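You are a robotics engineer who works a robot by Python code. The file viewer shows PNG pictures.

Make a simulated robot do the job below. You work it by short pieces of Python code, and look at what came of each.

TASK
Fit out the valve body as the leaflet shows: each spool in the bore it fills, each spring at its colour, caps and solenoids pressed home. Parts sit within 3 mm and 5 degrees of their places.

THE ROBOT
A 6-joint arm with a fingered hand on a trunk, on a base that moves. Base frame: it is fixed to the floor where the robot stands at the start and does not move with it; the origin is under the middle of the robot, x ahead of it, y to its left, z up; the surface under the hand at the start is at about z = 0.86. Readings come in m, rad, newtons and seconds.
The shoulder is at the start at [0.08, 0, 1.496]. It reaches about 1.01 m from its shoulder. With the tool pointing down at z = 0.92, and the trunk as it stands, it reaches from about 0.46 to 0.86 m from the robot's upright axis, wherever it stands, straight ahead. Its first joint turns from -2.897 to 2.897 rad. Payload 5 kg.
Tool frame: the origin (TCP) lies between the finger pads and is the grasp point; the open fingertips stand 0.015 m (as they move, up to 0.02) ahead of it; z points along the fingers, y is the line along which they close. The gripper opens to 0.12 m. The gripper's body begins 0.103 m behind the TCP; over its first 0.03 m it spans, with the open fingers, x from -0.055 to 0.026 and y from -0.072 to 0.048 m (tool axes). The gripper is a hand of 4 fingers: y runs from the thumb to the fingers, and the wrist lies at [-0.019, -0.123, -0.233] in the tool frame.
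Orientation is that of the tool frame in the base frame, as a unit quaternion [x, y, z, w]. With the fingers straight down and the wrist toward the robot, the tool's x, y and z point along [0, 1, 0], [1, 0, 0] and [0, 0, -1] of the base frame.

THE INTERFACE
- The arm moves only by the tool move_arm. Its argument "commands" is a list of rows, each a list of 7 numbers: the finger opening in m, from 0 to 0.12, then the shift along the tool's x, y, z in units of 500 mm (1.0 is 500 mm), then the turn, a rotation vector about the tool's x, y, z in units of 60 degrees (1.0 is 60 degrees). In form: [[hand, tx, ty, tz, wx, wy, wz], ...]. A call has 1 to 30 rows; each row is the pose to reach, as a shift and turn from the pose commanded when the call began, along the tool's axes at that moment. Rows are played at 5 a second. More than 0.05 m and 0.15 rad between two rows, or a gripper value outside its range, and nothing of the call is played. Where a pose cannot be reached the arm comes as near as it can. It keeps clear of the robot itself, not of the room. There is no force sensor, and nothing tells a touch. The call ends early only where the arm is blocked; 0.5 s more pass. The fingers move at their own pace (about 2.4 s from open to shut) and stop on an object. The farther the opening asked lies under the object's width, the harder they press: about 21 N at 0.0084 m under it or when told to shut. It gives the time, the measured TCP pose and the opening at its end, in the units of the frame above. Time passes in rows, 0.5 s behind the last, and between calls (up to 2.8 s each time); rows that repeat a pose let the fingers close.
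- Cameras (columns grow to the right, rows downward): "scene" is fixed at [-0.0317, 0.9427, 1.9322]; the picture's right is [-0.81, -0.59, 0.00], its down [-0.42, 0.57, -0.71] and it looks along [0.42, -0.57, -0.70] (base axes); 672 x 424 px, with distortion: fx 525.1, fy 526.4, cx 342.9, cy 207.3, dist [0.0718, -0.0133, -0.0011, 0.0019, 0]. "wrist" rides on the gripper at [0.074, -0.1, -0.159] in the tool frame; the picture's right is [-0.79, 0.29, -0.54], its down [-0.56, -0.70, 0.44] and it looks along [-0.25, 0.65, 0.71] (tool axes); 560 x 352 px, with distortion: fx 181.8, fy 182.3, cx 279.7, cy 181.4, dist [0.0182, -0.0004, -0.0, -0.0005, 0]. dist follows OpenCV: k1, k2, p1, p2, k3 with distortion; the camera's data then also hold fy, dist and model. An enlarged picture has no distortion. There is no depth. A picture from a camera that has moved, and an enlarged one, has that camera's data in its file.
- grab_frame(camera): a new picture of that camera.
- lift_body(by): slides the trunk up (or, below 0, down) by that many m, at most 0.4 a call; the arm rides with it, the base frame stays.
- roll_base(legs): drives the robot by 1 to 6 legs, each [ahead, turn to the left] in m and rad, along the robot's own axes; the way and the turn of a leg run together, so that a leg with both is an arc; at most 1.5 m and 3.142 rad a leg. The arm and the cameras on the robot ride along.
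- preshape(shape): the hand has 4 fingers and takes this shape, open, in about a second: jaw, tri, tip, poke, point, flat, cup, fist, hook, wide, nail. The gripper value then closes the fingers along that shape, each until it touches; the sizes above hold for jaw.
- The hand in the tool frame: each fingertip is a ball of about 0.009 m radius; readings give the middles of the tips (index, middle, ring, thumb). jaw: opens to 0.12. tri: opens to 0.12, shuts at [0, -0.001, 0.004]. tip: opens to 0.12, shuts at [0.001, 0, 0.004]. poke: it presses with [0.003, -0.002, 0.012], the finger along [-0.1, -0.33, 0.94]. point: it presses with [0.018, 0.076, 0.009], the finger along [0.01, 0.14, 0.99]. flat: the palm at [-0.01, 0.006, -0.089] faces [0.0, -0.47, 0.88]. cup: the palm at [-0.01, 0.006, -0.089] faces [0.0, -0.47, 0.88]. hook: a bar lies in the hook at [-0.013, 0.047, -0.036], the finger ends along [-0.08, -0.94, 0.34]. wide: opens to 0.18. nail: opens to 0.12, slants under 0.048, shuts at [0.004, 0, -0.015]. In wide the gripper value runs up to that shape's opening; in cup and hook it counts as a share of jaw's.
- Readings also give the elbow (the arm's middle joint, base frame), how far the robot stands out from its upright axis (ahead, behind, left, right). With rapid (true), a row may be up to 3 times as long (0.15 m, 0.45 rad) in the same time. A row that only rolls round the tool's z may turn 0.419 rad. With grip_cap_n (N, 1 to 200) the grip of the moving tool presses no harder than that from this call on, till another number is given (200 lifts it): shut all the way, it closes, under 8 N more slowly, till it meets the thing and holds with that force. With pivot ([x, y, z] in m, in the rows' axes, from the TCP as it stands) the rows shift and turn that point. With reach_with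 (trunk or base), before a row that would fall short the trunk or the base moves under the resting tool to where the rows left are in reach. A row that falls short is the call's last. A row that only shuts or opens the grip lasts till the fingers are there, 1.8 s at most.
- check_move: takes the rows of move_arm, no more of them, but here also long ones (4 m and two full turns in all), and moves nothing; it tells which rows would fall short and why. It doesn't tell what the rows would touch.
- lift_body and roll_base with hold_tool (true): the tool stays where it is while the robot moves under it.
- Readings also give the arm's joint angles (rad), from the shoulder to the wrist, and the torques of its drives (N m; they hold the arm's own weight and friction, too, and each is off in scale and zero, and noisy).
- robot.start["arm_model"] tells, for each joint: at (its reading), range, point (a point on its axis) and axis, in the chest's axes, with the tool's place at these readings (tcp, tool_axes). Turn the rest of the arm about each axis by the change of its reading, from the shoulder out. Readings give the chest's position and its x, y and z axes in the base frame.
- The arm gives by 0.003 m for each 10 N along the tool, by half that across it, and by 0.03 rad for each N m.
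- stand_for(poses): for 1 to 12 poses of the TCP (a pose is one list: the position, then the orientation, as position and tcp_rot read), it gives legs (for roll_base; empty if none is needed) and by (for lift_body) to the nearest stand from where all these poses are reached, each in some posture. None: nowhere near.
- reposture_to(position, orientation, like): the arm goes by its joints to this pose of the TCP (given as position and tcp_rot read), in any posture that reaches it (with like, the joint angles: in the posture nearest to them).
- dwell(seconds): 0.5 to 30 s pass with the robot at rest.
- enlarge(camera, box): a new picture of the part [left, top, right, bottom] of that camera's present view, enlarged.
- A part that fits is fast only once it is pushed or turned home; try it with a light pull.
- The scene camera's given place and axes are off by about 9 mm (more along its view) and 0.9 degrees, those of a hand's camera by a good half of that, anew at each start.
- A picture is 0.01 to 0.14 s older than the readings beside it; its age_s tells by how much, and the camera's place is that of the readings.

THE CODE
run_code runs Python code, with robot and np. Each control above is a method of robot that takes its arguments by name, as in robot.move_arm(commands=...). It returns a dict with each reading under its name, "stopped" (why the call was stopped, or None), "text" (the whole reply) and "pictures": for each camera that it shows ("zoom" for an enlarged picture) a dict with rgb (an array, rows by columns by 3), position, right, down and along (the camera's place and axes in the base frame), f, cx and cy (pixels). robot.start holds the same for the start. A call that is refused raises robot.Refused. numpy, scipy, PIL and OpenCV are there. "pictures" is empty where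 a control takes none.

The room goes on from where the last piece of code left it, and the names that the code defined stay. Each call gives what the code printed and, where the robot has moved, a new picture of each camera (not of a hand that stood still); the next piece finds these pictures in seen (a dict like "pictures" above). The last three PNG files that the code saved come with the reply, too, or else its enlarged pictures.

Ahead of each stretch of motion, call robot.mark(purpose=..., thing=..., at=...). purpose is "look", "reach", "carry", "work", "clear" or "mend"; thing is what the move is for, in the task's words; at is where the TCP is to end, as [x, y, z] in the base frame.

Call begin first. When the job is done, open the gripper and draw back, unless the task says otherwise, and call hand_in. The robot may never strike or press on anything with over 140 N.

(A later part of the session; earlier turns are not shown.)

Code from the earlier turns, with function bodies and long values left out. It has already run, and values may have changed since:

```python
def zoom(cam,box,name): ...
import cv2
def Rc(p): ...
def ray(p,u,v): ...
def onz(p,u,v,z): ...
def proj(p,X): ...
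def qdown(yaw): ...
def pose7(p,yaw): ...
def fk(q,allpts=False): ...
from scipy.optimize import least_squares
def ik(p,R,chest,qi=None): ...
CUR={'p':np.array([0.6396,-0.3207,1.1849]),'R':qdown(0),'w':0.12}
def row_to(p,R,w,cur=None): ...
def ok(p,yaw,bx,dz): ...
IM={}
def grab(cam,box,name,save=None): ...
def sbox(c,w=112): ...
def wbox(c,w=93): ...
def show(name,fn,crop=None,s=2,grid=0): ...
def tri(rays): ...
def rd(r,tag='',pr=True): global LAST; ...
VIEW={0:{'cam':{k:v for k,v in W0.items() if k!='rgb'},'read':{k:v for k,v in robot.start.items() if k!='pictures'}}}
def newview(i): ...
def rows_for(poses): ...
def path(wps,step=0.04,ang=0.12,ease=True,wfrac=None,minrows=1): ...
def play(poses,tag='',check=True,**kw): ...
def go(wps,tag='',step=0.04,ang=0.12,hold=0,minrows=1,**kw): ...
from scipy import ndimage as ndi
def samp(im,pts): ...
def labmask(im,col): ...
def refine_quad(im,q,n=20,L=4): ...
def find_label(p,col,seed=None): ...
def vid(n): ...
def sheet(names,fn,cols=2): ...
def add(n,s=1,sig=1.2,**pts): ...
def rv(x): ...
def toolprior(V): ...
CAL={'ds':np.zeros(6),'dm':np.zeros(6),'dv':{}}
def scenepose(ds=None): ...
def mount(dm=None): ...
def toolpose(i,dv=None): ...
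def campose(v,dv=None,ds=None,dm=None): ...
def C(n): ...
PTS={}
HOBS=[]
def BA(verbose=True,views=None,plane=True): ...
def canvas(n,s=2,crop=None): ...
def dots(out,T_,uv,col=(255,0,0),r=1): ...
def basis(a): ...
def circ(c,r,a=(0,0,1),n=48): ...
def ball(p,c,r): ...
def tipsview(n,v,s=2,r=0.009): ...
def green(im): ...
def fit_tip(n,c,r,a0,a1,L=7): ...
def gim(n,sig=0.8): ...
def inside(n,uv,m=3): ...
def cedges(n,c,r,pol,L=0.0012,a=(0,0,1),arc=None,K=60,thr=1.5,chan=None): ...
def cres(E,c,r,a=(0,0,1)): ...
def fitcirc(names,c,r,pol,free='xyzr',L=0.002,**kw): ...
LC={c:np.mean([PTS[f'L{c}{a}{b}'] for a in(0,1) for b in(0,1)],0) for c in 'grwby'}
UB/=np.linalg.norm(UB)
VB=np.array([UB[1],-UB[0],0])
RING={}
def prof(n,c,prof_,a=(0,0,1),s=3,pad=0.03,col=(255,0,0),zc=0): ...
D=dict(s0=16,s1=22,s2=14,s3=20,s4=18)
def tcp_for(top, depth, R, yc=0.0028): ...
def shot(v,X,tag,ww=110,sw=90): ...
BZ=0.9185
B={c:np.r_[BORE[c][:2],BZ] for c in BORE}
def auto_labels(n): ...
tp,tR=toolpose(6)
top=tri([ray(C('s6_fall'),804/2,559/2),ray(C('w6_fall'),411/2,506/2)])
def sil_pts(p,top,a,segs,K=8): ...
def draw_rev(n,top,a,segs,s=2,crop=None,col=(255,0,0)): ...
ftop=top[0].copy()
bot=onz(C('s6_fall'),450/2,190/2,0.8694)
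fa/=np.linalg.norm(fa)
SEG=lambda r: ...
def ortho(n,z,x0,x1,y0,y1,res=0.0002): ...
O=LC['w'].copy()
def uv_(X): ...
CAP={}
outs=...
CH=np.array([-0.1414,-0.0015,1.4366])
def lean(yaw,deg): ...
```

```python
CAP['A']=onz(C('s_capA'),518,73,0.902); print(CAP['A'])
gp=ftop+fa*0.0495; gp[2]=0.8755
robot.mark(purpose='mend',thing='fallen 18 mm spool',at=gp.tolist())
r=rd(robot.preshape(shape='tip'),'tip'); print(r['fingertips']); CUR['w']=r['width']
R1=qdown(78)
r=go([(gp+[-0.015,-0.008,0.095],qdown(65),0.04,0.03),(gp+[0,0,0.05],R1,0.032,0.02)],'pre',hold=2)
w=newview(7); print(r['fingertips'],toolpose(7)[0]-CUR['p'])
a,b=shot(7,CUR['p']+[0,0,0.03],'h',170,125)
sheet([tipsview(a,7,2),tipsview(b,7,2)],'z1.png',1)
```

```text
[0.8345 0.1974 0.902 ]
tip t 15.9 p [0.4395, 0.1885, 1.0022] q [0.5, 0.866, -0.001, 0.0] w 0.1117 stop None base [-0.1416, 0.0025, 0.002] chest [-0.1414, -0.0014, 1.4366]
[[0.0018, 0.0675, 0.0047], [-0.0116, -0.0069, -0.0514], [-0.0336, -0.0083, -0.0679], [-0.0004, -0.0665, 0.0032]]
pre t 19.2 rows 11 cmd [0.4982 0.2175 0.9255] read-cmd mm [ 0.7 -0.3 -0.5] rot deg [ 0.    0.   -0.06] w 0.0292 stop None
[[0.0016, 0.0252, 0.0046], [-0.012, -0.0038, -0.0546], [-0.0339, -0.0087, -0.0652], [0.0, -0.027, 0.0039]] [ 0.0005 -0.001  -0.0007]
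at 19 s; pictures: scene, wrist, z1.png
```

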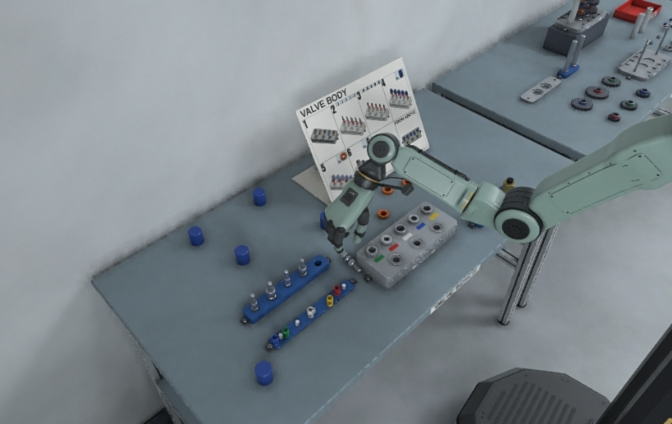

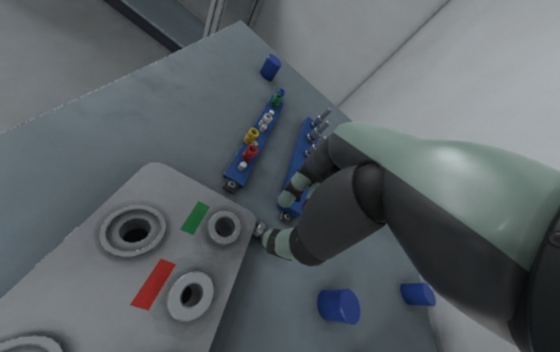

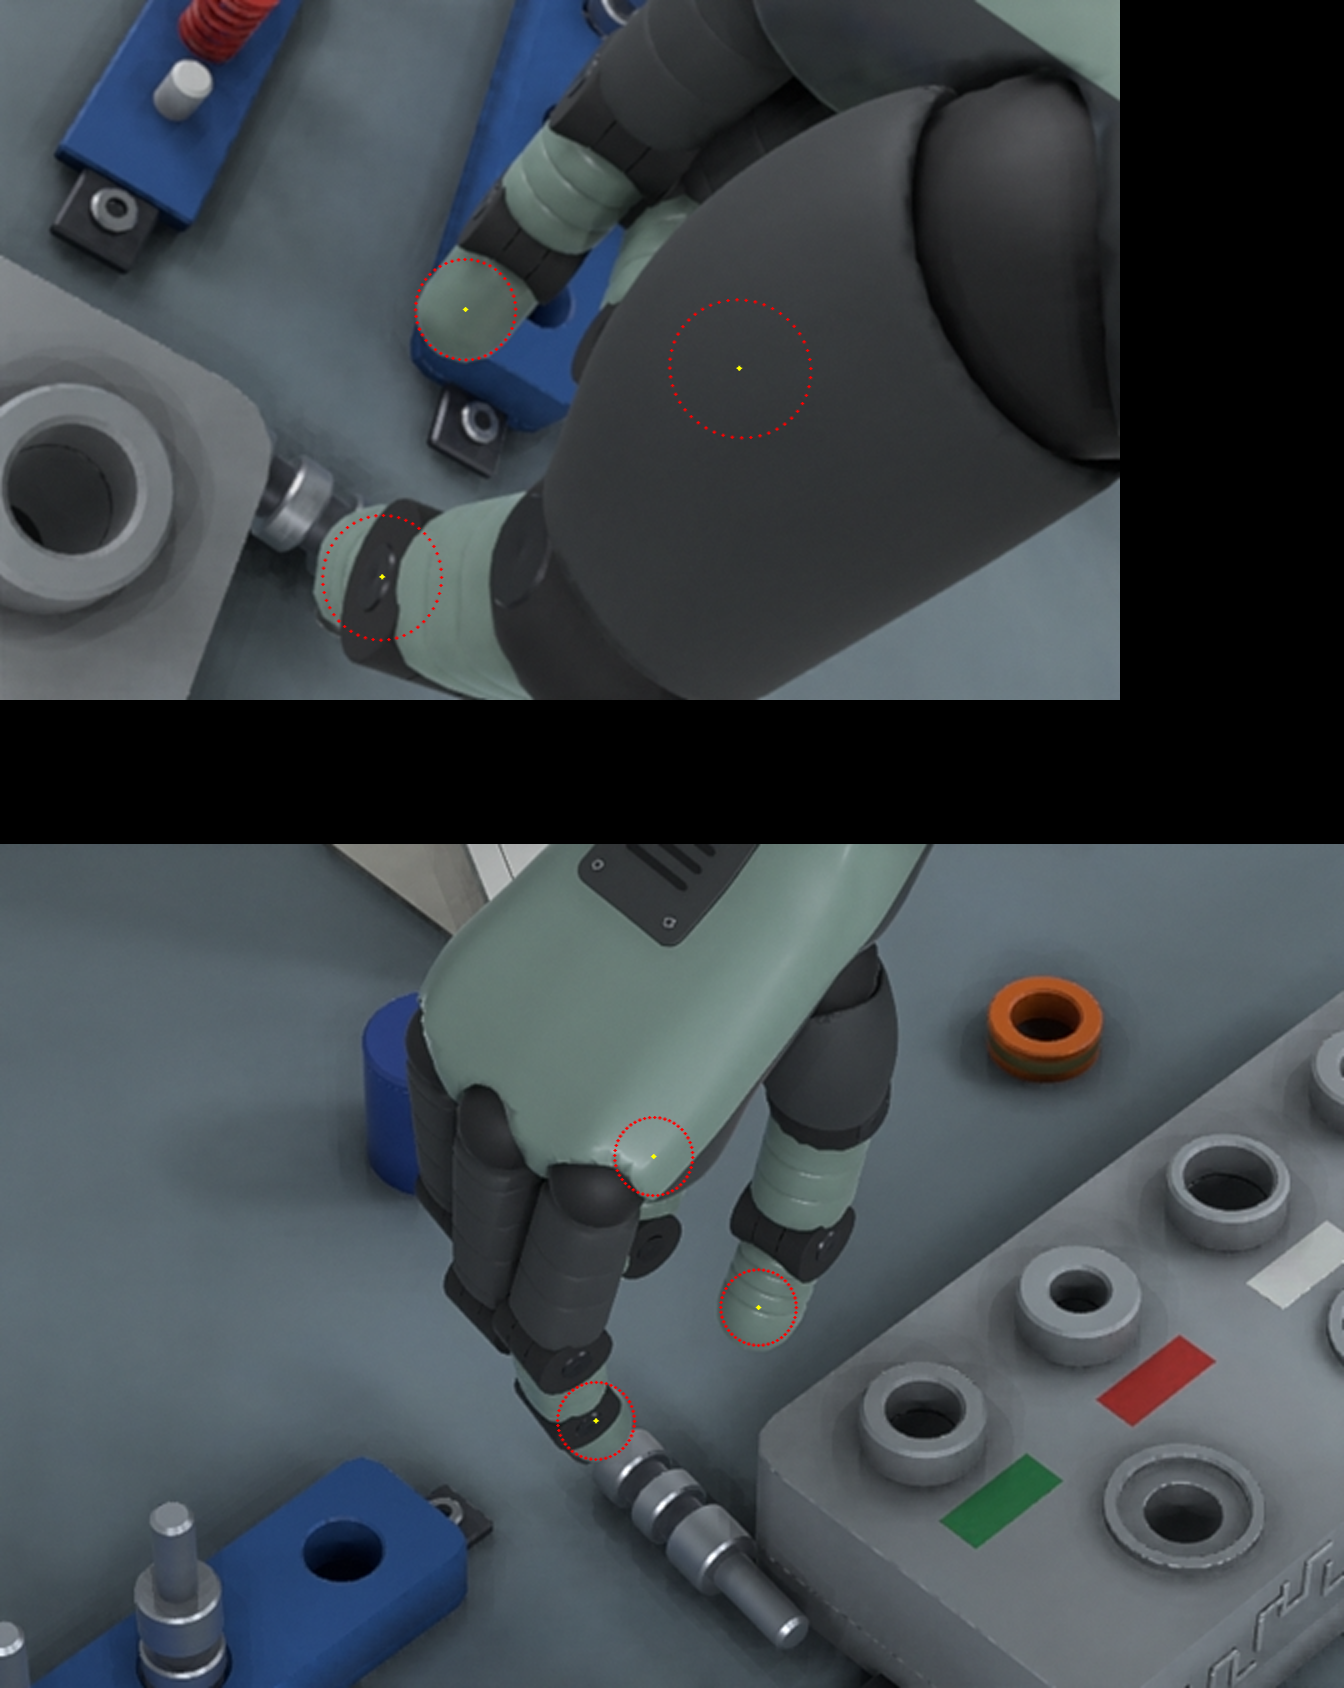

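```python
grab('wrist',wbox((185,255),170),'w7_a'); grab('wrist',wbox((250,140),130),'w7_b'); grab('wrist',wbox((340,305),100),'w7_capC')
print(auto_labels('w7_a'))
add('w7_h',2,0.7,P4=(191,76),scrA=(117,207))
for n,k,c,r_,a0,a1 in [('w7_h',0,(233,155),25,30,190),('s7_h',3,(381,233),21,30,190)]:
    c,r_,P=fit_tip(n,c,r_,a0,a1,L=4); HOBS.append((n,n[0],7,VIEW[7]['read']['fingertips'][k],c[0],c[1],1.3))
BA()
tp,tR=toolpose(7); print('tool-cmd',(tp-CUR['p'])*1000)
def intool(v,X): tp,tR=toolpose(v); return tR.T@(X-tp)
for nm,wv,sv in [('thumb IP',(379,583),(826,401)),('index DIP',(490,210),(592,576)),('index PIP',(578,92),(575,520))]:
    X,e=tri([ray(C('w7_h'),wv[0]/2,wv[1]/2),ray(C('s7_h'),sv[0]/2,sv[1]/2)]); print(nm,intool(7,X),e)
# side view from stop 3: joints on the plane x = const
def onplane(n,v,uv,x):
    o,d=ray(C(n),uv[0]/2,uv[1]/2); tp,tR=toolpose(v); o=tR.T@(o-tp); d=tR.T@d; return o+d*(x-o[0])/d[0]
for nm,uv,x in [('thumb IP',(753,691),0.012),('thumb MCP',(805,565),0.016),('thumb base',(760,340),0.02),('thumb belly',(760,450),0.01),('idx DIP',(366,677),0.022),('idx PIP',(330,567),0.024),('idx MCP',(368,340),0.024),('cam',(1135,375),0.085),('dot',(1061,431),0.073),('ring DIP',(622,438),-0.024),('ring PIP',(470,420),-0.024)]:
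    print(nm,onplane('s3_hand',3,uv,x))
show('w7_b','z1.png')
```

```text
0
ds [ 0.0036 -0.0154 -0.0087  0.0061 -0.0161 -0.0171] sd [0.0032 0.0018 0.0025 0.0018 0.0023 0.0013]
dm [-0.0009 -0.0021  0.0033 -0.0024  0.0001 -0.0057] sd [0.0004 0.0006 0.0005 0.0022 0.0018 0.0013]
0 [-0.8  0.1 -0.   0.2  0.5  0.2]
1 [ 0.6 -0.   0.  -0.2  0.1 -0.1]
2 [ 0.5  0.  -0.3 -0.2 -0.3 -1.4]
3 [ 0.4 -0.5  0.2  0.7 -0.3 -0.3]
4 [-0.1 -0.1  0.1 -0.3 -0.1  0.3]
6 [-0.7  0.1  0.  -0.1 -0.   1.1]
7 [-0.   0.4 -0.   0.1  0.  -0.3]
rms 0.3964544562877452 []
hand [ 2.7  1.1 -0.1 -0.8 -0.2 -0.   0.3 -0.7 -0.5 -0.8 -0.5 -0.  -0.7  0.6  1.8 -1.2 -0.3 -1.6  0.8  0.4  0.6 -0.2  0.5 -0.4 -0.8  1.1 -0.9  1.   0.1  0.3 -1.4
  1.7  0.6  0.8  4.2  0.6 -2.8 -1.1 -0.3 -0.8 -0.2 -0.5]
pt sd [0.0005 0.0005 0.0006]
tool-cmd [ 0.442  -0.5721 -0.7443]
thumb IP [ 0.0106 -0.0388 -0.0189] [np.float64(0.0001272302200149414), np.float64(0.00012723022001493627)]
index DIP [ 0.0107  0.0338 -0.0109] [np.float64(0.00042204617180224385), np.float64(0.00042204617180219777)]
index PIP [ 0.0143  0.0412 -0.038 ] [np.float64(0.00032971079390586676), np.float64(0.00032971079390587126)]
thumb IP [ 0.012  -0.0398 -0.0211]
thumb MCP [ 0.016 -0.048 -0.061]
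thumb base [ 0.02   -0.0356 -0.1181]
thumb belly [ 0.01   -0.036  -0.0822]
idx DIP [ 0.022   0.0364 -0.0115]
idx PIP [ 0.024   0.0442 -0.0411]
idx MCP [ 0.024   0.0384 -0.1017]
cam [ 0.085  -0.111  -0.1842]
dot [ 0.073  -0.0988 -0.158 ]
ring DIP [-0.024  -0.0023 -0.047 ]
ring PIP [-0.024   0.0289 -0.0433]
at 19 s; pictures: z1.png
```

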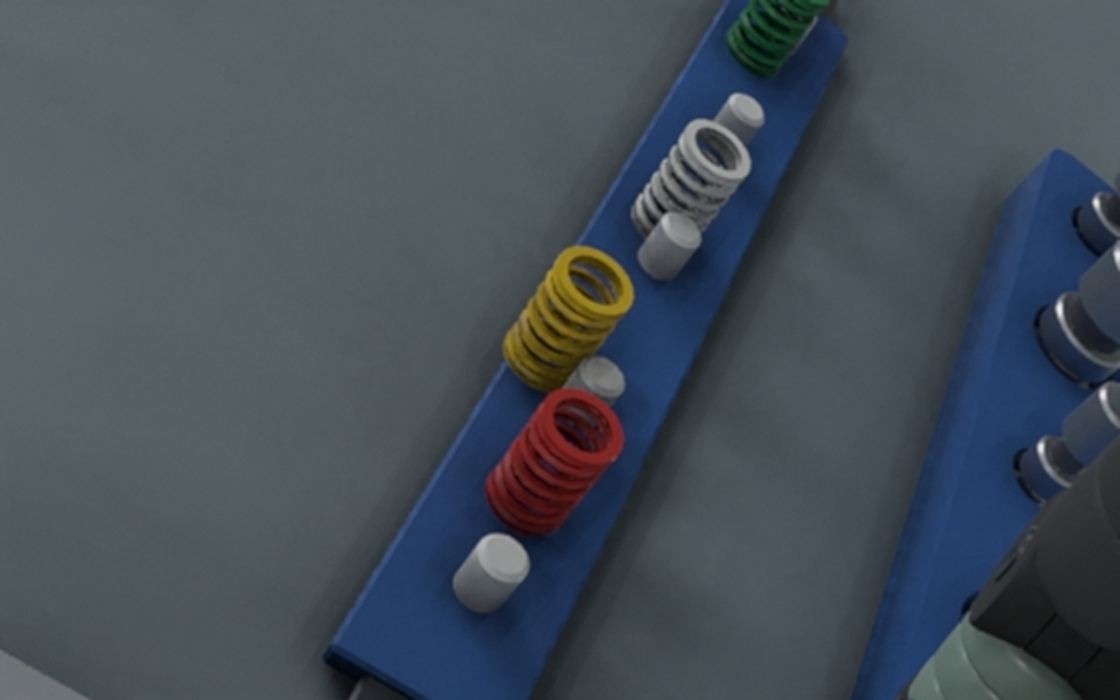

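```python
add('w7_b',2,0.7,sprY=(594,282),sprR=(582,427),sprW=(716,150),P4=(502,556),P1=(745,109))
BA(verbose=False)
def chain(pts,n=4):
    out=[]
    for a,b in zip(pts[:-1],pts[1:]): out+=[np.array(a)+(np.array(b)-np.array(a))*t for t in np.linspace(0,1,n,endpoint=False)]
    return out+[np.array(pts[-1])]
def handmodel(w,shape='tip'):
    h=w/2; S={}
    S['thumb']=chain([(0,-h-0.010,0.004,0.010),(0,-h-0.023,-0.020,0.0125),(0.002,-0.041-0.4*h,-0.061,0.016),(0.005,-0.038,-0.09,0.024),(0.005,-0.036,-0.118,0.02)])
    fing=lambda x,x2:chain([(x,h+0.009,0.0046,0.009),(x,h+0.018,-0.011,0.0115),((x+x2)/2,0.7*h+0.03,-0.039,0.0125),(x2,0.038,-0.10,0.014)])
    S['index']=fing(0.001 if shape=='tip' else 0.011,0.012)
    S['middle']=chain([(-0.012,-0.004,-0.0546,0.009),(-0.012,0.005,-0.04,0.011),(-0.012,0.035,-0.042,0.0125),(-0.014,0.04,-0.105,0.014)]) if shape=='tip' else fing(-0.011,-0.014)
    S['ring']=chain([(-0.034,-0.009,-0.065,0.009),(-0.034,-0.002,-0.047,0.011),(-0.035,0.029,-0.043,0.012),(-0.04,0.035,-0.10,0.014)])
    S['palm']=sum([chain([(x,0.028,-0.112,0.02),(x,-0.07,-0.175,0.024)],6) for x in(-0.04,-0.015,0.008)],[])
    S['cam']=[np.array((0.082,-0.112,-0.176,0.027))]; S['wrist']=chain([(-0.019,-0.085,-0.195,0.042),(-0.019,-0.123,-0.233,0.058)],2)
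    return S
def sd_cyl(X,c,r,z1):
    d=np.c_[np.linalg.norm(X[:,:2]-np.array(c[:2]),axis=1)-r,X[:,2]-z1]; return np.linalg.norm(np.maximum(d,0),axis=1)+np.minimum(d.max(1),0)
def sd_box(X,u0,u1,v0,v1,z1,rr=0.0):
    u=(X-O)@UB; v=(X-O)@VB; a=np.c_[np.abs(u-(u0+u1)/2)-((u1-u0)/2-rr),np.abs(v-(v0+v1)/2)-((v1-v0)/2-rr)]
    d2=np.linalg.norm(np.maximum(a,0),axis=1)+np.minimum(a.max(1),0)-rr; d=np.c_[d2,X[:,2]-z1]; return np.linalg.norm(np.maximum(d,0),axis=1)+np.minimum(d.max(1),0)
CY={}
for c in B: CY['boss'+c]=(B[c],0.015,BZ)
for k in ('s0','s1','s2','s3'): CY[k]=(PTS[k],0.005,0.9336); CY[k+'l']=(PTS[k],D[k]/2000,0.9076)
for k in 'BGRWY': CY['spr'+k]=(PTS['spr'+k],0.0075,0.890)
PEG=[PTS['P4']+i*(PTS['P1']-PTS['P4'])/3 for i in range(5)]
for i,p in enumerate(PEG): CY[f'peg{i}']=(p,0.0047,0.878)
for k in CAP: CY['cap'+k]=(CAP[k],0.018,0.902)
for k in RING: CY['ring'+k]=(RING[k],0.015,0.8706)
BX={'body':(-0.139,0.139,-0.060,0.056,0.9066,0.011),'rack':(0.19,0.44,0.089,0.131,0.881,0.005),'strip':(0.189,0.44,0.001,0.033,0.868,0),'tab1':(0.174,0.19,0.105,0.122,0.868,0),'tab2':(0.174,0.19,0.01,0.027,0.868,0)}
LF=np.array([PTS['fBL'],PTS['fTL'],PTS['fTR']]); le1=(LF[2]-LF[1])/np.linalg.norm(LF[2]-LF[1]); le2=(LF[1]-LF[0])/np.linalg.norm(LF[1]-LF[0])
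def sd_leaf(X):
    a=np.clip((X-LF[0])@le1,-0.01,0.412); b=np.clip((X-LF[0])@le2,-0.012,0.305); return np.linalg.norm(X-(LF[0]+np.outer(a,le1)+np.outer(b,le2)),axis=1)-0.003
def clear(p,R,w,shape='tip',skip=(),top=3):
    res=[]
    for part,S in handmodel(w,shape).items():
        S=np.array(S); X=p+S[:,:3]@R.T; r=S[:,3]
        if 'table' not in skip: res.append(((X[:,2]-0.8605-r).min(),part,'table'))
        res.append(((sd_leaf(X)-r).min(),part,'leaflet'))
        for k,v in CY.items():
            if k not in skip: res.append(((sd_cyl(X,*v)-r).min(),part,k))
        for k,v in BX.items():
            if k not in skip: res.append(((sd_box(X,*v)-r).min(),part,k))
    res.sort(); return [(round(float(a)*1000,1),b,c) for a,b,c in res[:top]]
print(clear(gp,R1,0.03,top=5))
best=[]
for yaw in (20,30,40,50,60,70,78):
  for ln in (40,45):
    for x in np.arange(0.52,0.66,0.01):
        for y in np.arange(0.13,0.27,0.01):
            R=lean(yaw,-ln); p=np.array([x,y,0.8715])-R@np.array([0,0,0.004]); c=clear(p,R,0.034,skip=('table',),top=1)[0]
            a=np.array([np.cos(np.radians(yaw-90)),np.sin(np.radians(yaw-90)),0]); pv=np.array([x,y,0.8755])+a*0.0165
            c2=clear(pv,qdown(yaw),0.034,skip=('table',),top=1)[0] if c[0]>8 else c
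            best.append((min(c[0],c2[0]),yaw,ln,round(x,2),round(y,2),c,c2))
for yaw in (20,30,40,50,60,70,78):
    for ln in (40,45): print(max([b for b in best if b[1]==yaw and b[2]==ln]))
```

```text
[(1.0, 'thumb', 'table'), (1.4, 'index', 'table'), (3.1, 'thumb', 'body'), (10.4, 'index', 'rack'), (17.1, 'thumb', 'bossg')]
(29.5, 20, 40, np.float64(0.66), np.float64(0.25), (29.5, 'thumb', 's3'), (37.2, 'thumb', 'capC'))
(26.4, 20, 45, np.float64(0.66), np.float64(0.24), (26.4, 'thumb', 's3'), (27.3, 'thumb', 'capC'))
(28.6, 30, 40, np.float64(0.66), np.float64(0.25), (28.6, 'thumb', 's3'), (32.3, 'thumb', 'capC'))
(22.5, 30, 45, np.float64(0.66), np.float64(0.24), (23.2, 'palm', 's3'), (22.5, 'thumb', 'capC'))
(29.3, 40, 40, np.float64(0.66), np.float64(0.25), (30.9, 'palm', 's3'), (29.3, 'thumb', 'capC'))
(19.7, 40, 45, np.float64(0.66), np.float64(0.24), (21.9, 'palm', 's3'), (19.7, 'thumb', 'capC'))
(28.1, 50, 40, np.float64(0.66), np.float64(0.25), (30.3, 'palm', 's3'), (28.1, 'thumb', 'capC'))
(19.3, 50, 45, np.float64(0.66), np.float64(0.24), (23.5, 'palm', 's3'), (19.3, 'thumb', 'capC'))
(26.1, 60, 40, np.float64(0.66), np.float64(0.25), (26.1, 'cam', 'bossg'), (29.3, 'thumb', 'capC'))
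(15.0, 60, 45, np.float64(0.66), np.float64(0.26), (15.0, 'palm', 's3'), (37.9, 'thumb', 'capC'))
(16.8, 70, 40, np.float64(0.66), np.float64(0.27), (16.8, 'cam', 'bossg'), (49.3, 'thumb', 'capC'))
(7.2, 70, 45, np.float64(0.61), np.float64(0.24), (7.2, 'cam', 'body'), (7.2, 'cam', 'body'))
(13.7, 78, 40, np.float64(0.66), np.float64(0.24), (13.7, 'cam', 'bossg'), (29.8, 'thumb', 'capC'))
(7.2, 78, 45, np.float64(0.61), np.float64(0.24), (7.2, 'cam', 'body'), (7.2, 'cam', 'body'))
at 19 s; pictures: none, as the robot has not moved
```

```python
cand=sorted([b for b in best if b[0]>9],key=lambda b:np.hypot(b[3]-0.48,b[4]-0.22))
for b in cand[:10]: print(b)
for b in [b for b in cand if b[0]>15][:4]: print(b)
for yaw in (0,20,40,60):
    R=lean(yaw,50); p=B['g']+[0,0,0.011]-R@np.array([0,0,0.004]); print(yaw,clear(p,R,0.03,skip=('bossg',)))
```

```text
(10.1, 20, 40, np.float64(0.55), np.float64(0.22), (10.1, 'index', 'rack'), (16.1, 'ring', 'capC'))
(9.9, 20, 40, np.float64(0.55), np.float64(0.21), (9.9, 'thumb', 'body'), (11.2, 'ring', 'capC'))
(10.0, 20, 45, np.float64(0.55), np.float64(0.21), (10.0, 'palm', 's3'), (11.2, 'ring', 'capC'))
(9.6, 78, 40, np.float64(0.55), np.float64(0.19), (9.6, 'thumb', 'body'), (15.7, 'ring', 'capC'))
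(11.3, 20, 40, np.float64(0.56), np.float64(0.22), (11.3, 'palm', 's3'), (11.4, 'ring', 'capC'))
(10.7, 30, 40, np.float64(0.56), np.float64(0.22), (10.7, 'index', 's3'), (15.2, 'ring', 'capC'))
(10.2, 78, 40, np.float64(0.55), np.float64(0.18), (10.2, 'thumb', 'body'), (12.1, 'ring', 'capC'))
(10.6, 70, 40, np.float64(0.56), np.float64(0.19), (12.2, 'index', 'tab1'), (10.6, 'ring', 'capC'))
(11.2, 78, 40, np.float64(0.56), np.float64(0.19), (11.2, 'index', 'tab1'), (12.3, 'ring', 'capC'))
(9.7, 78, 40, np.float64(0.55), np.float64(0.17), (10.9, 'thumb', 'body'), (9.7, 'ring', 'capC'))
(15.1, 50, 40, np.float64(0.59), np.float64(0.22), (17.2, 'index', 's3'), (15.1, 'ring', 'capC'))
(15.3, 60, 40, np.float64(0.59), np.float64(0.22), (15.3, 'index', 'rack'), (15.5, 'thumb', 'capC'))
(15.4, 30, 40, np.float64(0.61), np.float64(0.23), (18.7, 'palm', 's3'), (15.4, 'ring', 'capC'))
(16.5, 40, 40, np.float64(0.61), np.float64(0.23), (16.5, 'palm', 's3'), (20.4, 'ring', 'capC'))
0 [(5.7, 'ring', 'bossr'), (12.9, 'thumb', 'body'), (14.3, 'index', 'body')]
20 [(10.6, 'ring', 'bossr'), (12.9, 'thumb', 'body'), (14.3, 'index', 'body')]
40 [(11.6, 'thumb', 'bossr'), (12.9, 'thumb', 'body'), (14.3, 'index', 'body')]
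60 [(8.3, 'thumb', 'bossr'), (12.9, 'thumb', 'body'), (14.3, 'index', 'body')]
at 19 s; pictures: none, as the robot has not moved
```

```python
def aim(X,R,t=(0.0008,0,0.0042)): return np.array(X)-R@np.array(t)
OFF=tp-CUR['p']
gc=ftop+fa*0.050; gc[2]=0.8717
g=aim(gc,R1)-OFF; print(g,clear(g+OFF,R1,0.03))
r=go([(g+[0,0,0.015],R1,0.03,0.018),(g,R1,0.03,0.008)],'down')
err=np.array(r['position'])-(g+OFF); print('err',err*1000)
if np.abs(err).max()<0.0025:
    r=play([(g,R1,0.0)]*2,'close',grip_cap_n=15); print(r['fingertips'])
w=newview(8)
a,b=shot(8,gc+[0,0,0.005],'g',100,80)
sheet([tipsview(a,8,2),tipsview(b,8,2)],'z1.png',1)
```

```text
[0.499  0.2178 0.8766] [(1.4, 'thumb', 'table'), (1.8, 'index', 'table'), (4.4, 'thumb', 'body')]
down t 20.6 rows 5 cmd [0.499  0.2178 0.8766] read-cmd mm [ 0.6 -0.9  0.1] rot deg [ 0.    0.   -0.06] w 0.0281 stop None
err [ 0.1273 -0.3431  0.8   ]
close t 22.3 rows 2 cmd [0.499  0.2178 0.8766] read-cmd mm [ 1.8  0.6 -0.7] rot deg [ 0.    0.   -0.29] w 0.0113 stop None
[[0.0028, 0.0139, 0.0049], [-0.0114, -0.0044, -0.0647], [-0.0326, -0.0073, -0.0741], [-0.0001, -0.0156, 0.0026]]
at 22 s; pictures: scene, wrist, z1.png
```

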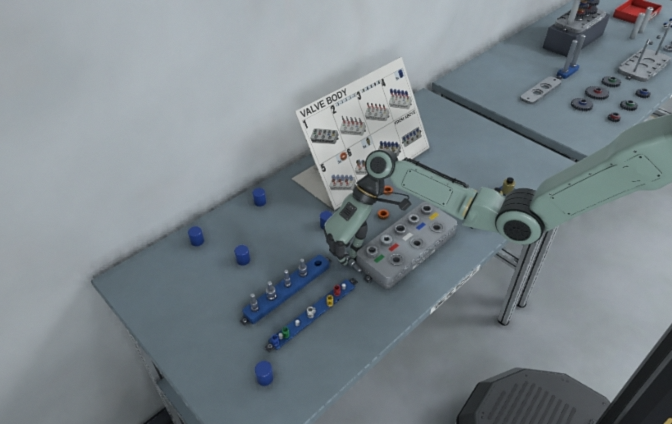

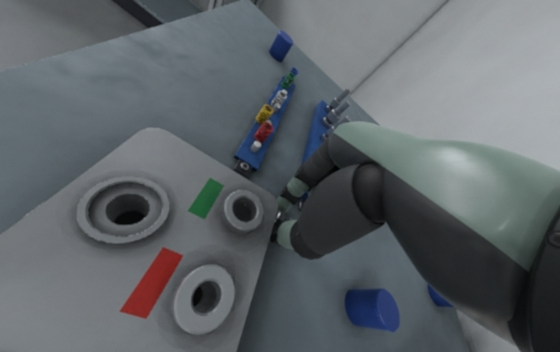

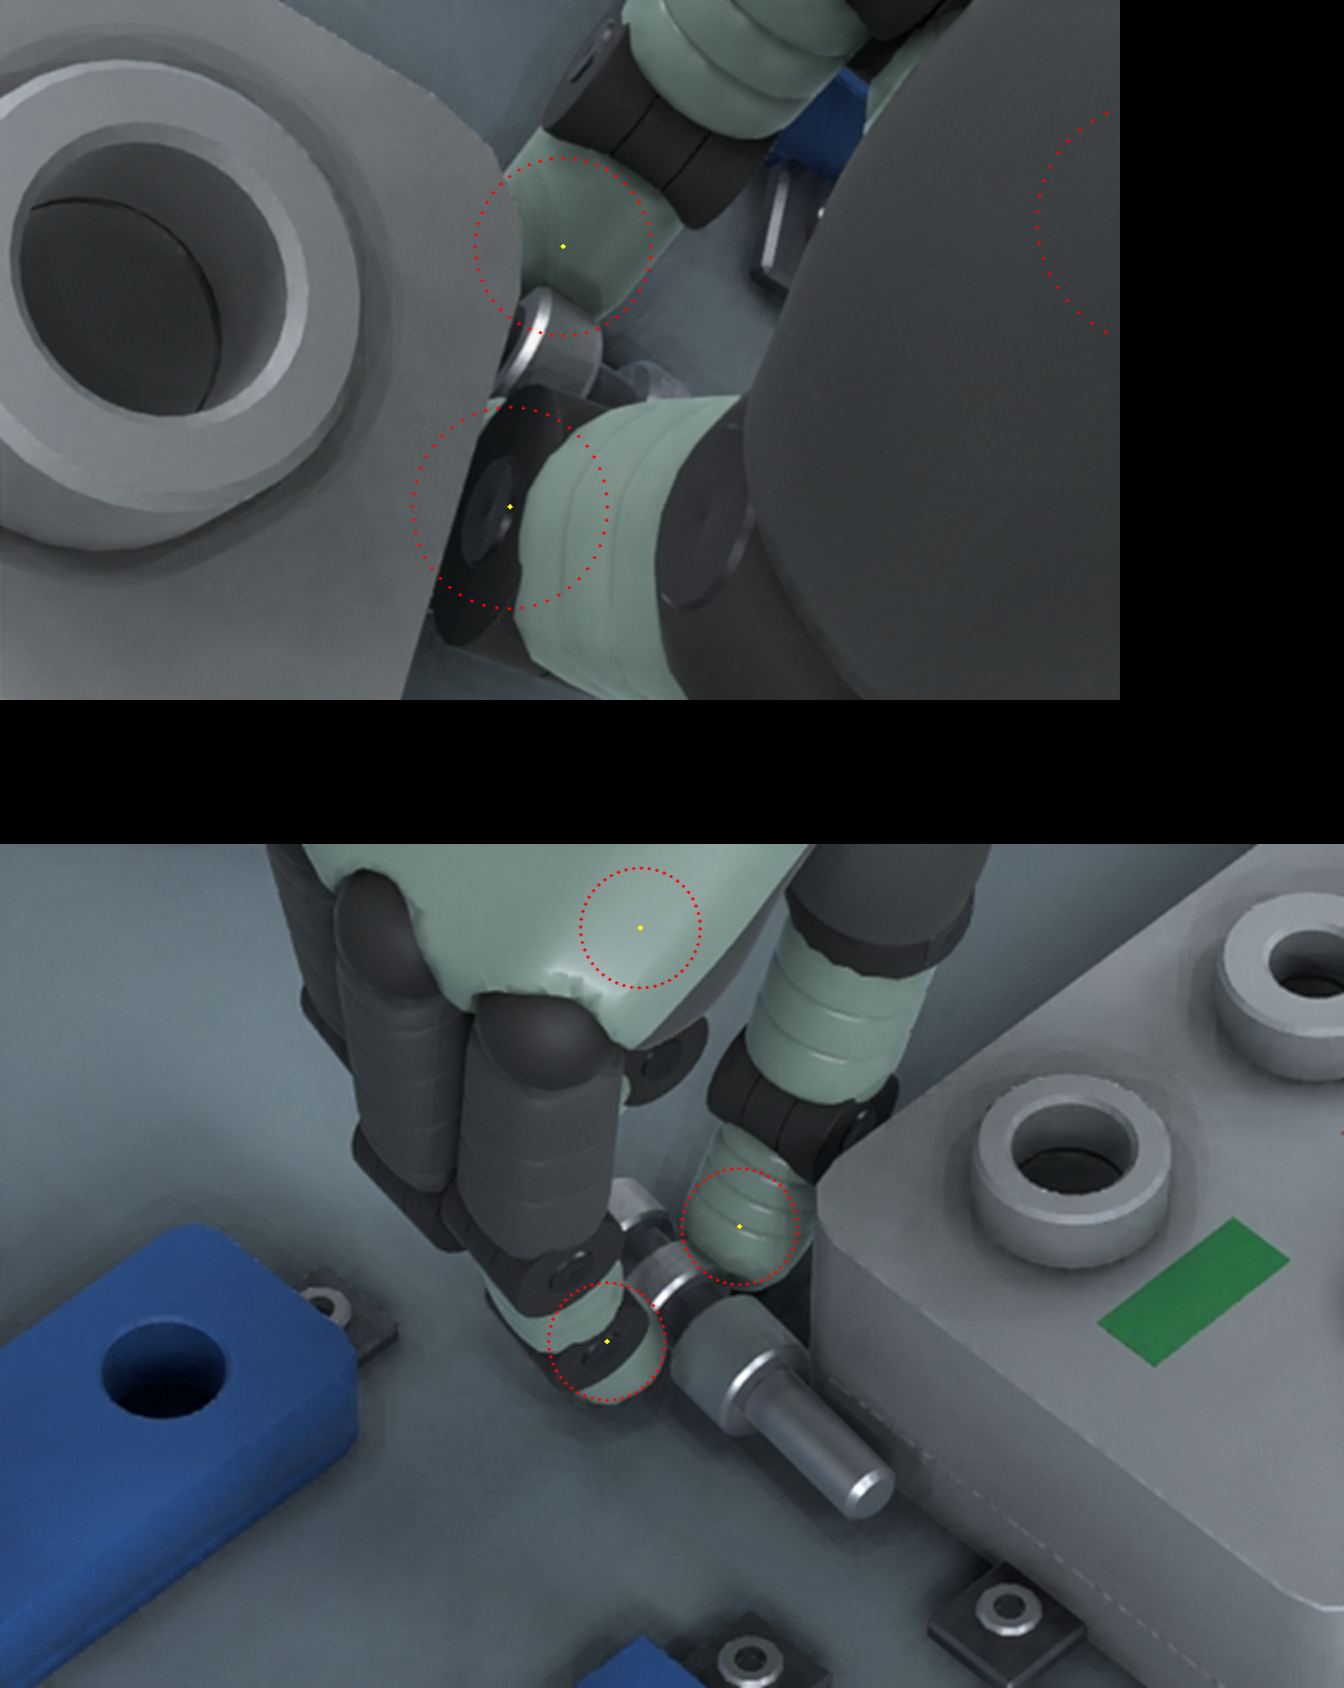

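```python
p0=CUR['p'].copy(); tgt=p0+np.array([0.0776,-0.030,0])
robot.mark(purpose='mend',thing='fallen 18 mm spool, to a free spot for a slanted grip',at=tgt.tolist())
r=go([(p0+0.002*UB+0.004*VB+[0,0,0.007],R1,0,0.008),(p0+0.002*UB+0.038*VB+[0,0,0.008],R1,0,0.018),(tgt+[-0.004,0.002,0.007],R1,0,0.018),(tgt,R1,0,0.006)],'lay')
w=newview(9); print(r['fingertips'])
a,b=shot(9,CUR['p']+[0,0,0.0],'g',100,80)
sheet([tipsview(a,9,2),tipsview(b,9,2)],'z1.png',1)
```

```text
lay t 24.3 rows 8 cmd [0.5766 0.1878 0.8766] read-cmd mm [1.  0.3 0.1] rot deg [ 0.    0.   -0.05] w 0.0109 stop None
[[0.0025, 0.0136, 0.0047], [-0.0115, -0.002, -0.0692], [-0.0333, -0.0048, -0.0779], [-0.0004, -0.0175, 0.0032]]
at 24 s; pictures: scene, wrist, z1.png
```

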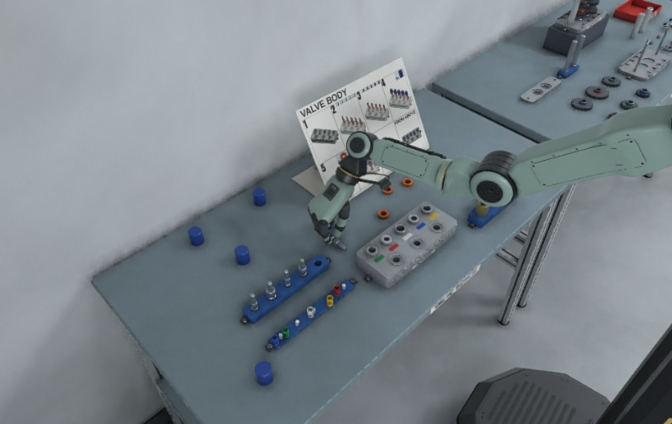

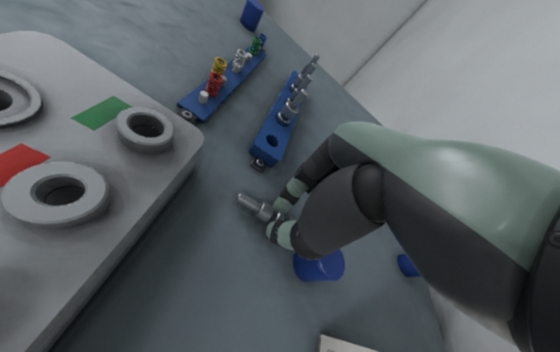

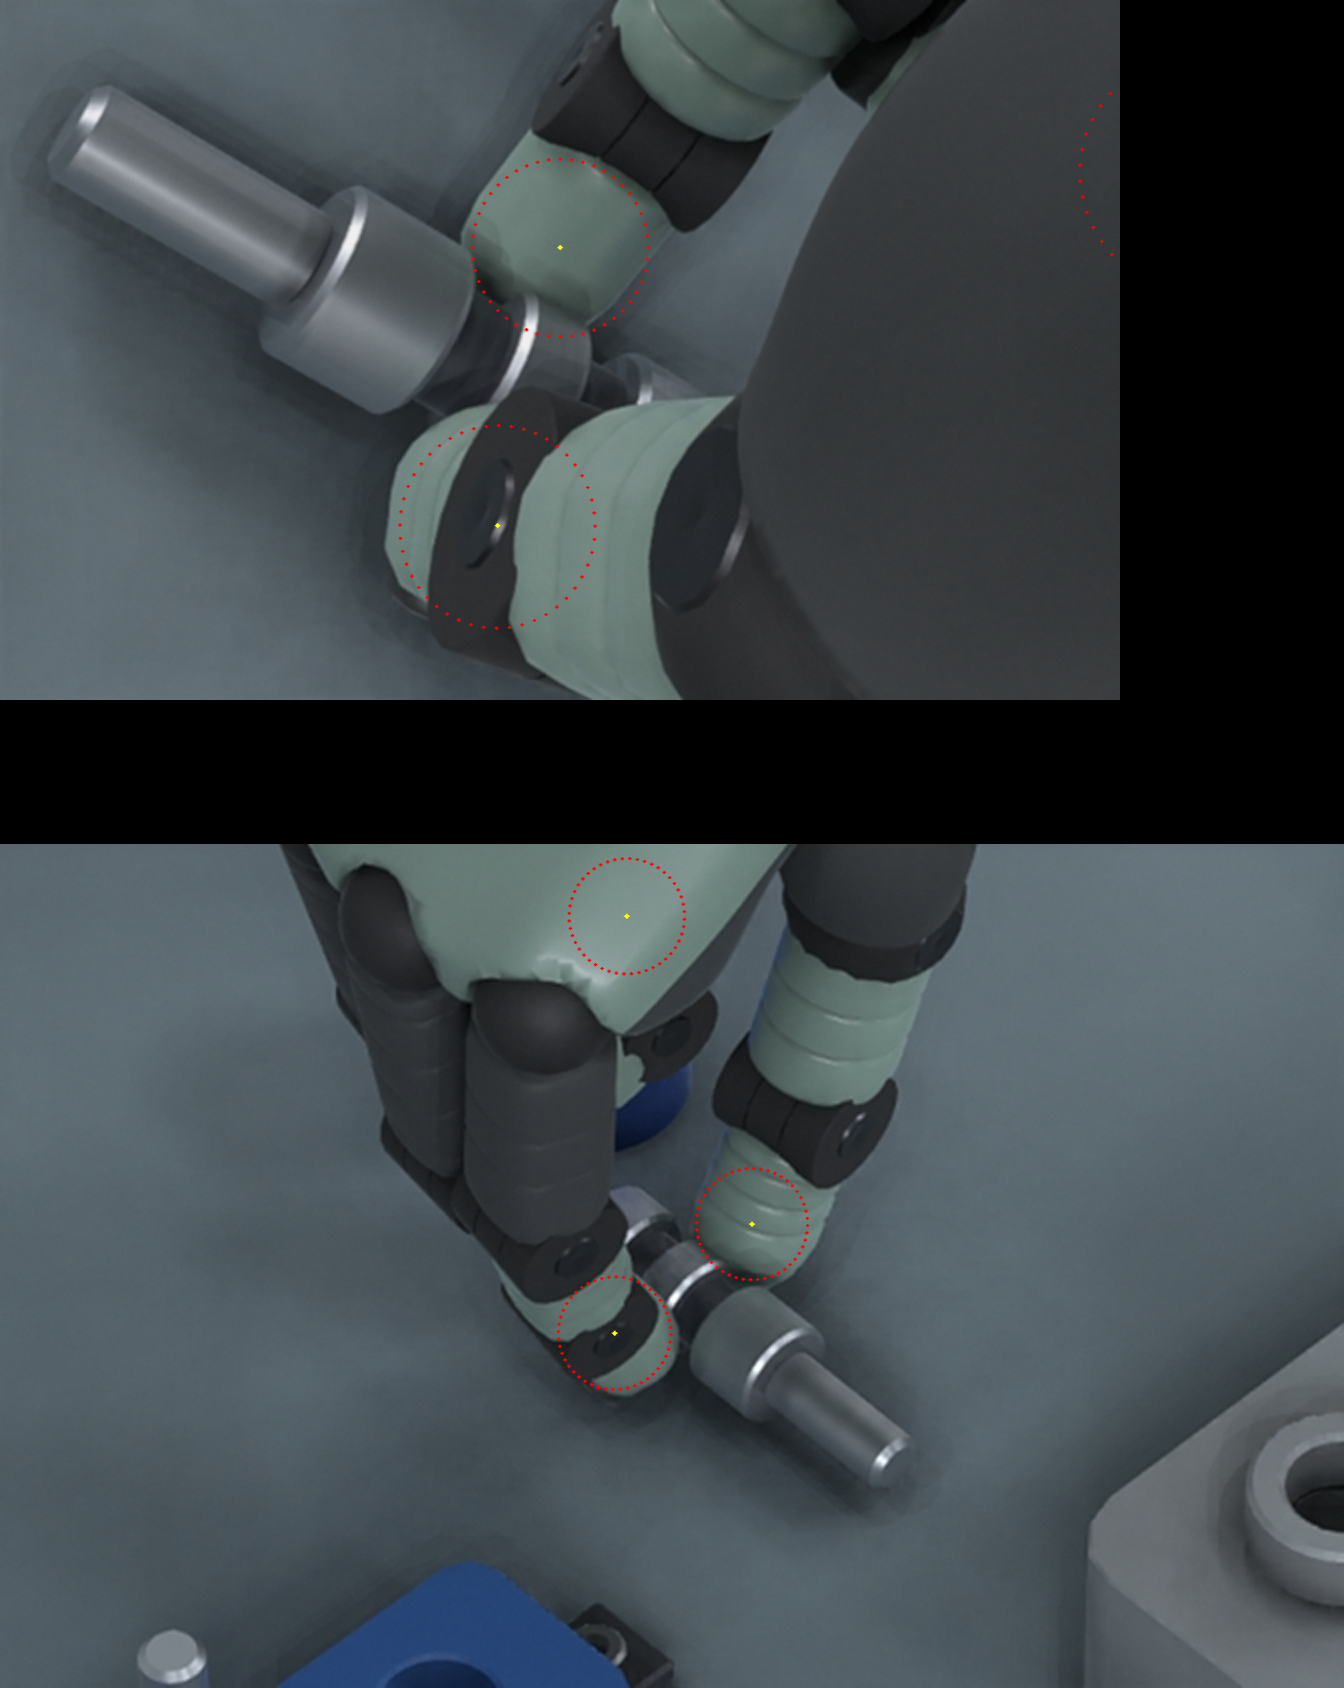

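```python
def occluded(n,X,w=None,shape='tip',margin=0.0015):
    v=int(n[1:n.index('_')]); tp,tR=toolpose(v); ft=np.array(VIEW[v]['read']['fingertips'])
    w=ft[0][1]-ft[3][1]-0.019
    S=np.array(sum(handmodel(w,shape).values(),[])); S=S[S[:,2]>-0.15]; Cc=tp+S[:,:3]@tR.T; o=C(n)['position']
    d=X-o; L=np.linalg.norm(d,axis=1); d=d/L[:,None]; t=(Cc-o)@d.T; dist=np.sqrt(np.maximum(((Cc-o)**2).sum(1)[:,None]-t**2,0))
    return ((dist<S[:,3:4]+margin)&(t<L[None]+0.004)).any(0)
def sedges(n,top,a,segs,L,K=8,thr=1.0,shape='tip',chan=None):
    p=C(n); P,N,Rr=sil_pts(p,top,a,segs,K); off=np.linspace(-L,L,41)
    uv=proj(p,(P[:,None]+off[None,:,None]*N[:,None]).reshape(-1,3)).reshape(len(P),41,2)
    okk=inside(n,uv).all(1)&~occluded(n,P,shape=shape)
    pr=samp(gim(n),uv); stp=np.linalg.norm(uv[:,1]-uv[:,0],axis=1)[:,None]
    if chan is None: g=np.linalg.norm(np.gradient(pr,axis=1),axis=2)/1.7/stp
    else: g=-np.gradient(chan(pr),axis=1)/stp
    g=ndi.gaussian_filter1d(g,1.2,axis=1); j=(g*np.exp(-0.5*(off/L)**2)).argmax(1); okk&=(j>0)&(j<40)&(g.max(1)>thr)
    return [(n,uv[k,j[k]],Rr[k]) for k in range(len(P)) if okk[k]]
def sres(E,top,a):
    out=[]
    for n in dict.fromkeys(e[0] for e in E):
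        p=C(n); uv=np.array([e[1] for e in E if e[0]==n]); r=np.array([e[2] for e in E if e[0]==n]); Dd=np.c_[(uv-[p['cx'],p['cy']])/p['f'],np.ones(len(uv))]@Rc(p).T
        m=np.cross(Dd,a); m/=np.linalg.norm(m,axis=1)[:,None]; out.append((np.abs(m@(top-p['position']))-r)*1000)
    return np.concatenate(out)
def fit_axis(names,top,a,segs,pts=(),Ls=(0.002,0.001,0.0006),prior=(0.003,0.05),**kw):
    """pts: (image,u,v,s) picks of points on the axis at distance s from the top"""
    top0=np.array(top,float); a0=np.array(a,float)/np.linalg.norm(a); e1,e2,_=basis(a0); x=np.zeros(5)
    def un(x): aa=a0+x[3]*e1+x[4]*e2; return top0+x[:3],aa/np.linalg.norm(aa)
    def fp(x):
        t,aa=un(x); r=[]
        for n,u,v,s in pts:
            o,d=ray(C(n),u,v); X=t+aa*s-o; r+=list((X-(X@d)*d)*1000*2)
        return np.r_[r,x[:3]/prior[0]*0.15,x[3:]/prior[1]*0.15]
    if len(pts): x=least_squares(fp,x,x_scale=1e-3).x
    for L in Ls:
        t,aa=un(x); E=sum([sedges(n,t,aa,segs[n] if isinstance(segs,dict) else segs,L,**kw) for n in names],[])
        s=least_squares(lambda x:np.r_[sres(E,*un(x)),fp(x)],x,x_scale=1e-3,loss='soft_l1',f_scale=0.15); x=s.x
    t,aa=un(x); res=sres(E,t,aa)
    return t,aa,E,(len(E),round(float(np.median(np.abs(res))),2),round(float(np.median(res)),2))
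def draw_fit(names,top,a,segs,E,fn,extra=(),s=2,cols=1):
    outs=[]
    for n in names:
        out=draw_rev(n,top,a,segs,s); T_=lambda uv:(np.asarray(uv)+0.5)*s-0.5
        for e in E:
            if e[0]==n: dots(out,T_,e[1],(0,255,0),1.3)
        for X in extra: dots(out,T_,proj(C(n),X),(255,255,0),0.8)
        outs.append(out)
    sheet(outs,fn,cols)
SEG=lambda r:[(0.002,0.025,0.0047),(0.0275,0.039,r),(0.0465,0.052,r),(0.060,0.0685,r)]
t0=tri([ray(C('w9_g'),72/2,134/2),ray(C('s9_g'),895/2,(1464-844)/2)])[0]; print(t0)
ftop,fa,E,st=fit_axis(['w9_g','s9_g'],t0,[0.978,-0.21,0],SEG(0.0089),pts=[('w9_g',72/2,134/2,0),('s9_g',895/2,620/2,0)]); print(ftop,fa,st)
draw_fit(['w9_g','s9_g'],ftop,fa,SEG(0.0089),E,'z1.png')
```

```text
[0.5267 0.194  0.869 ]
[0.5267 0.194  0.869 ] [ 0.9777 -0.2099 -0.    ] (55, 0.24, -0.03)
at 24 s; pictures: z1.png
```

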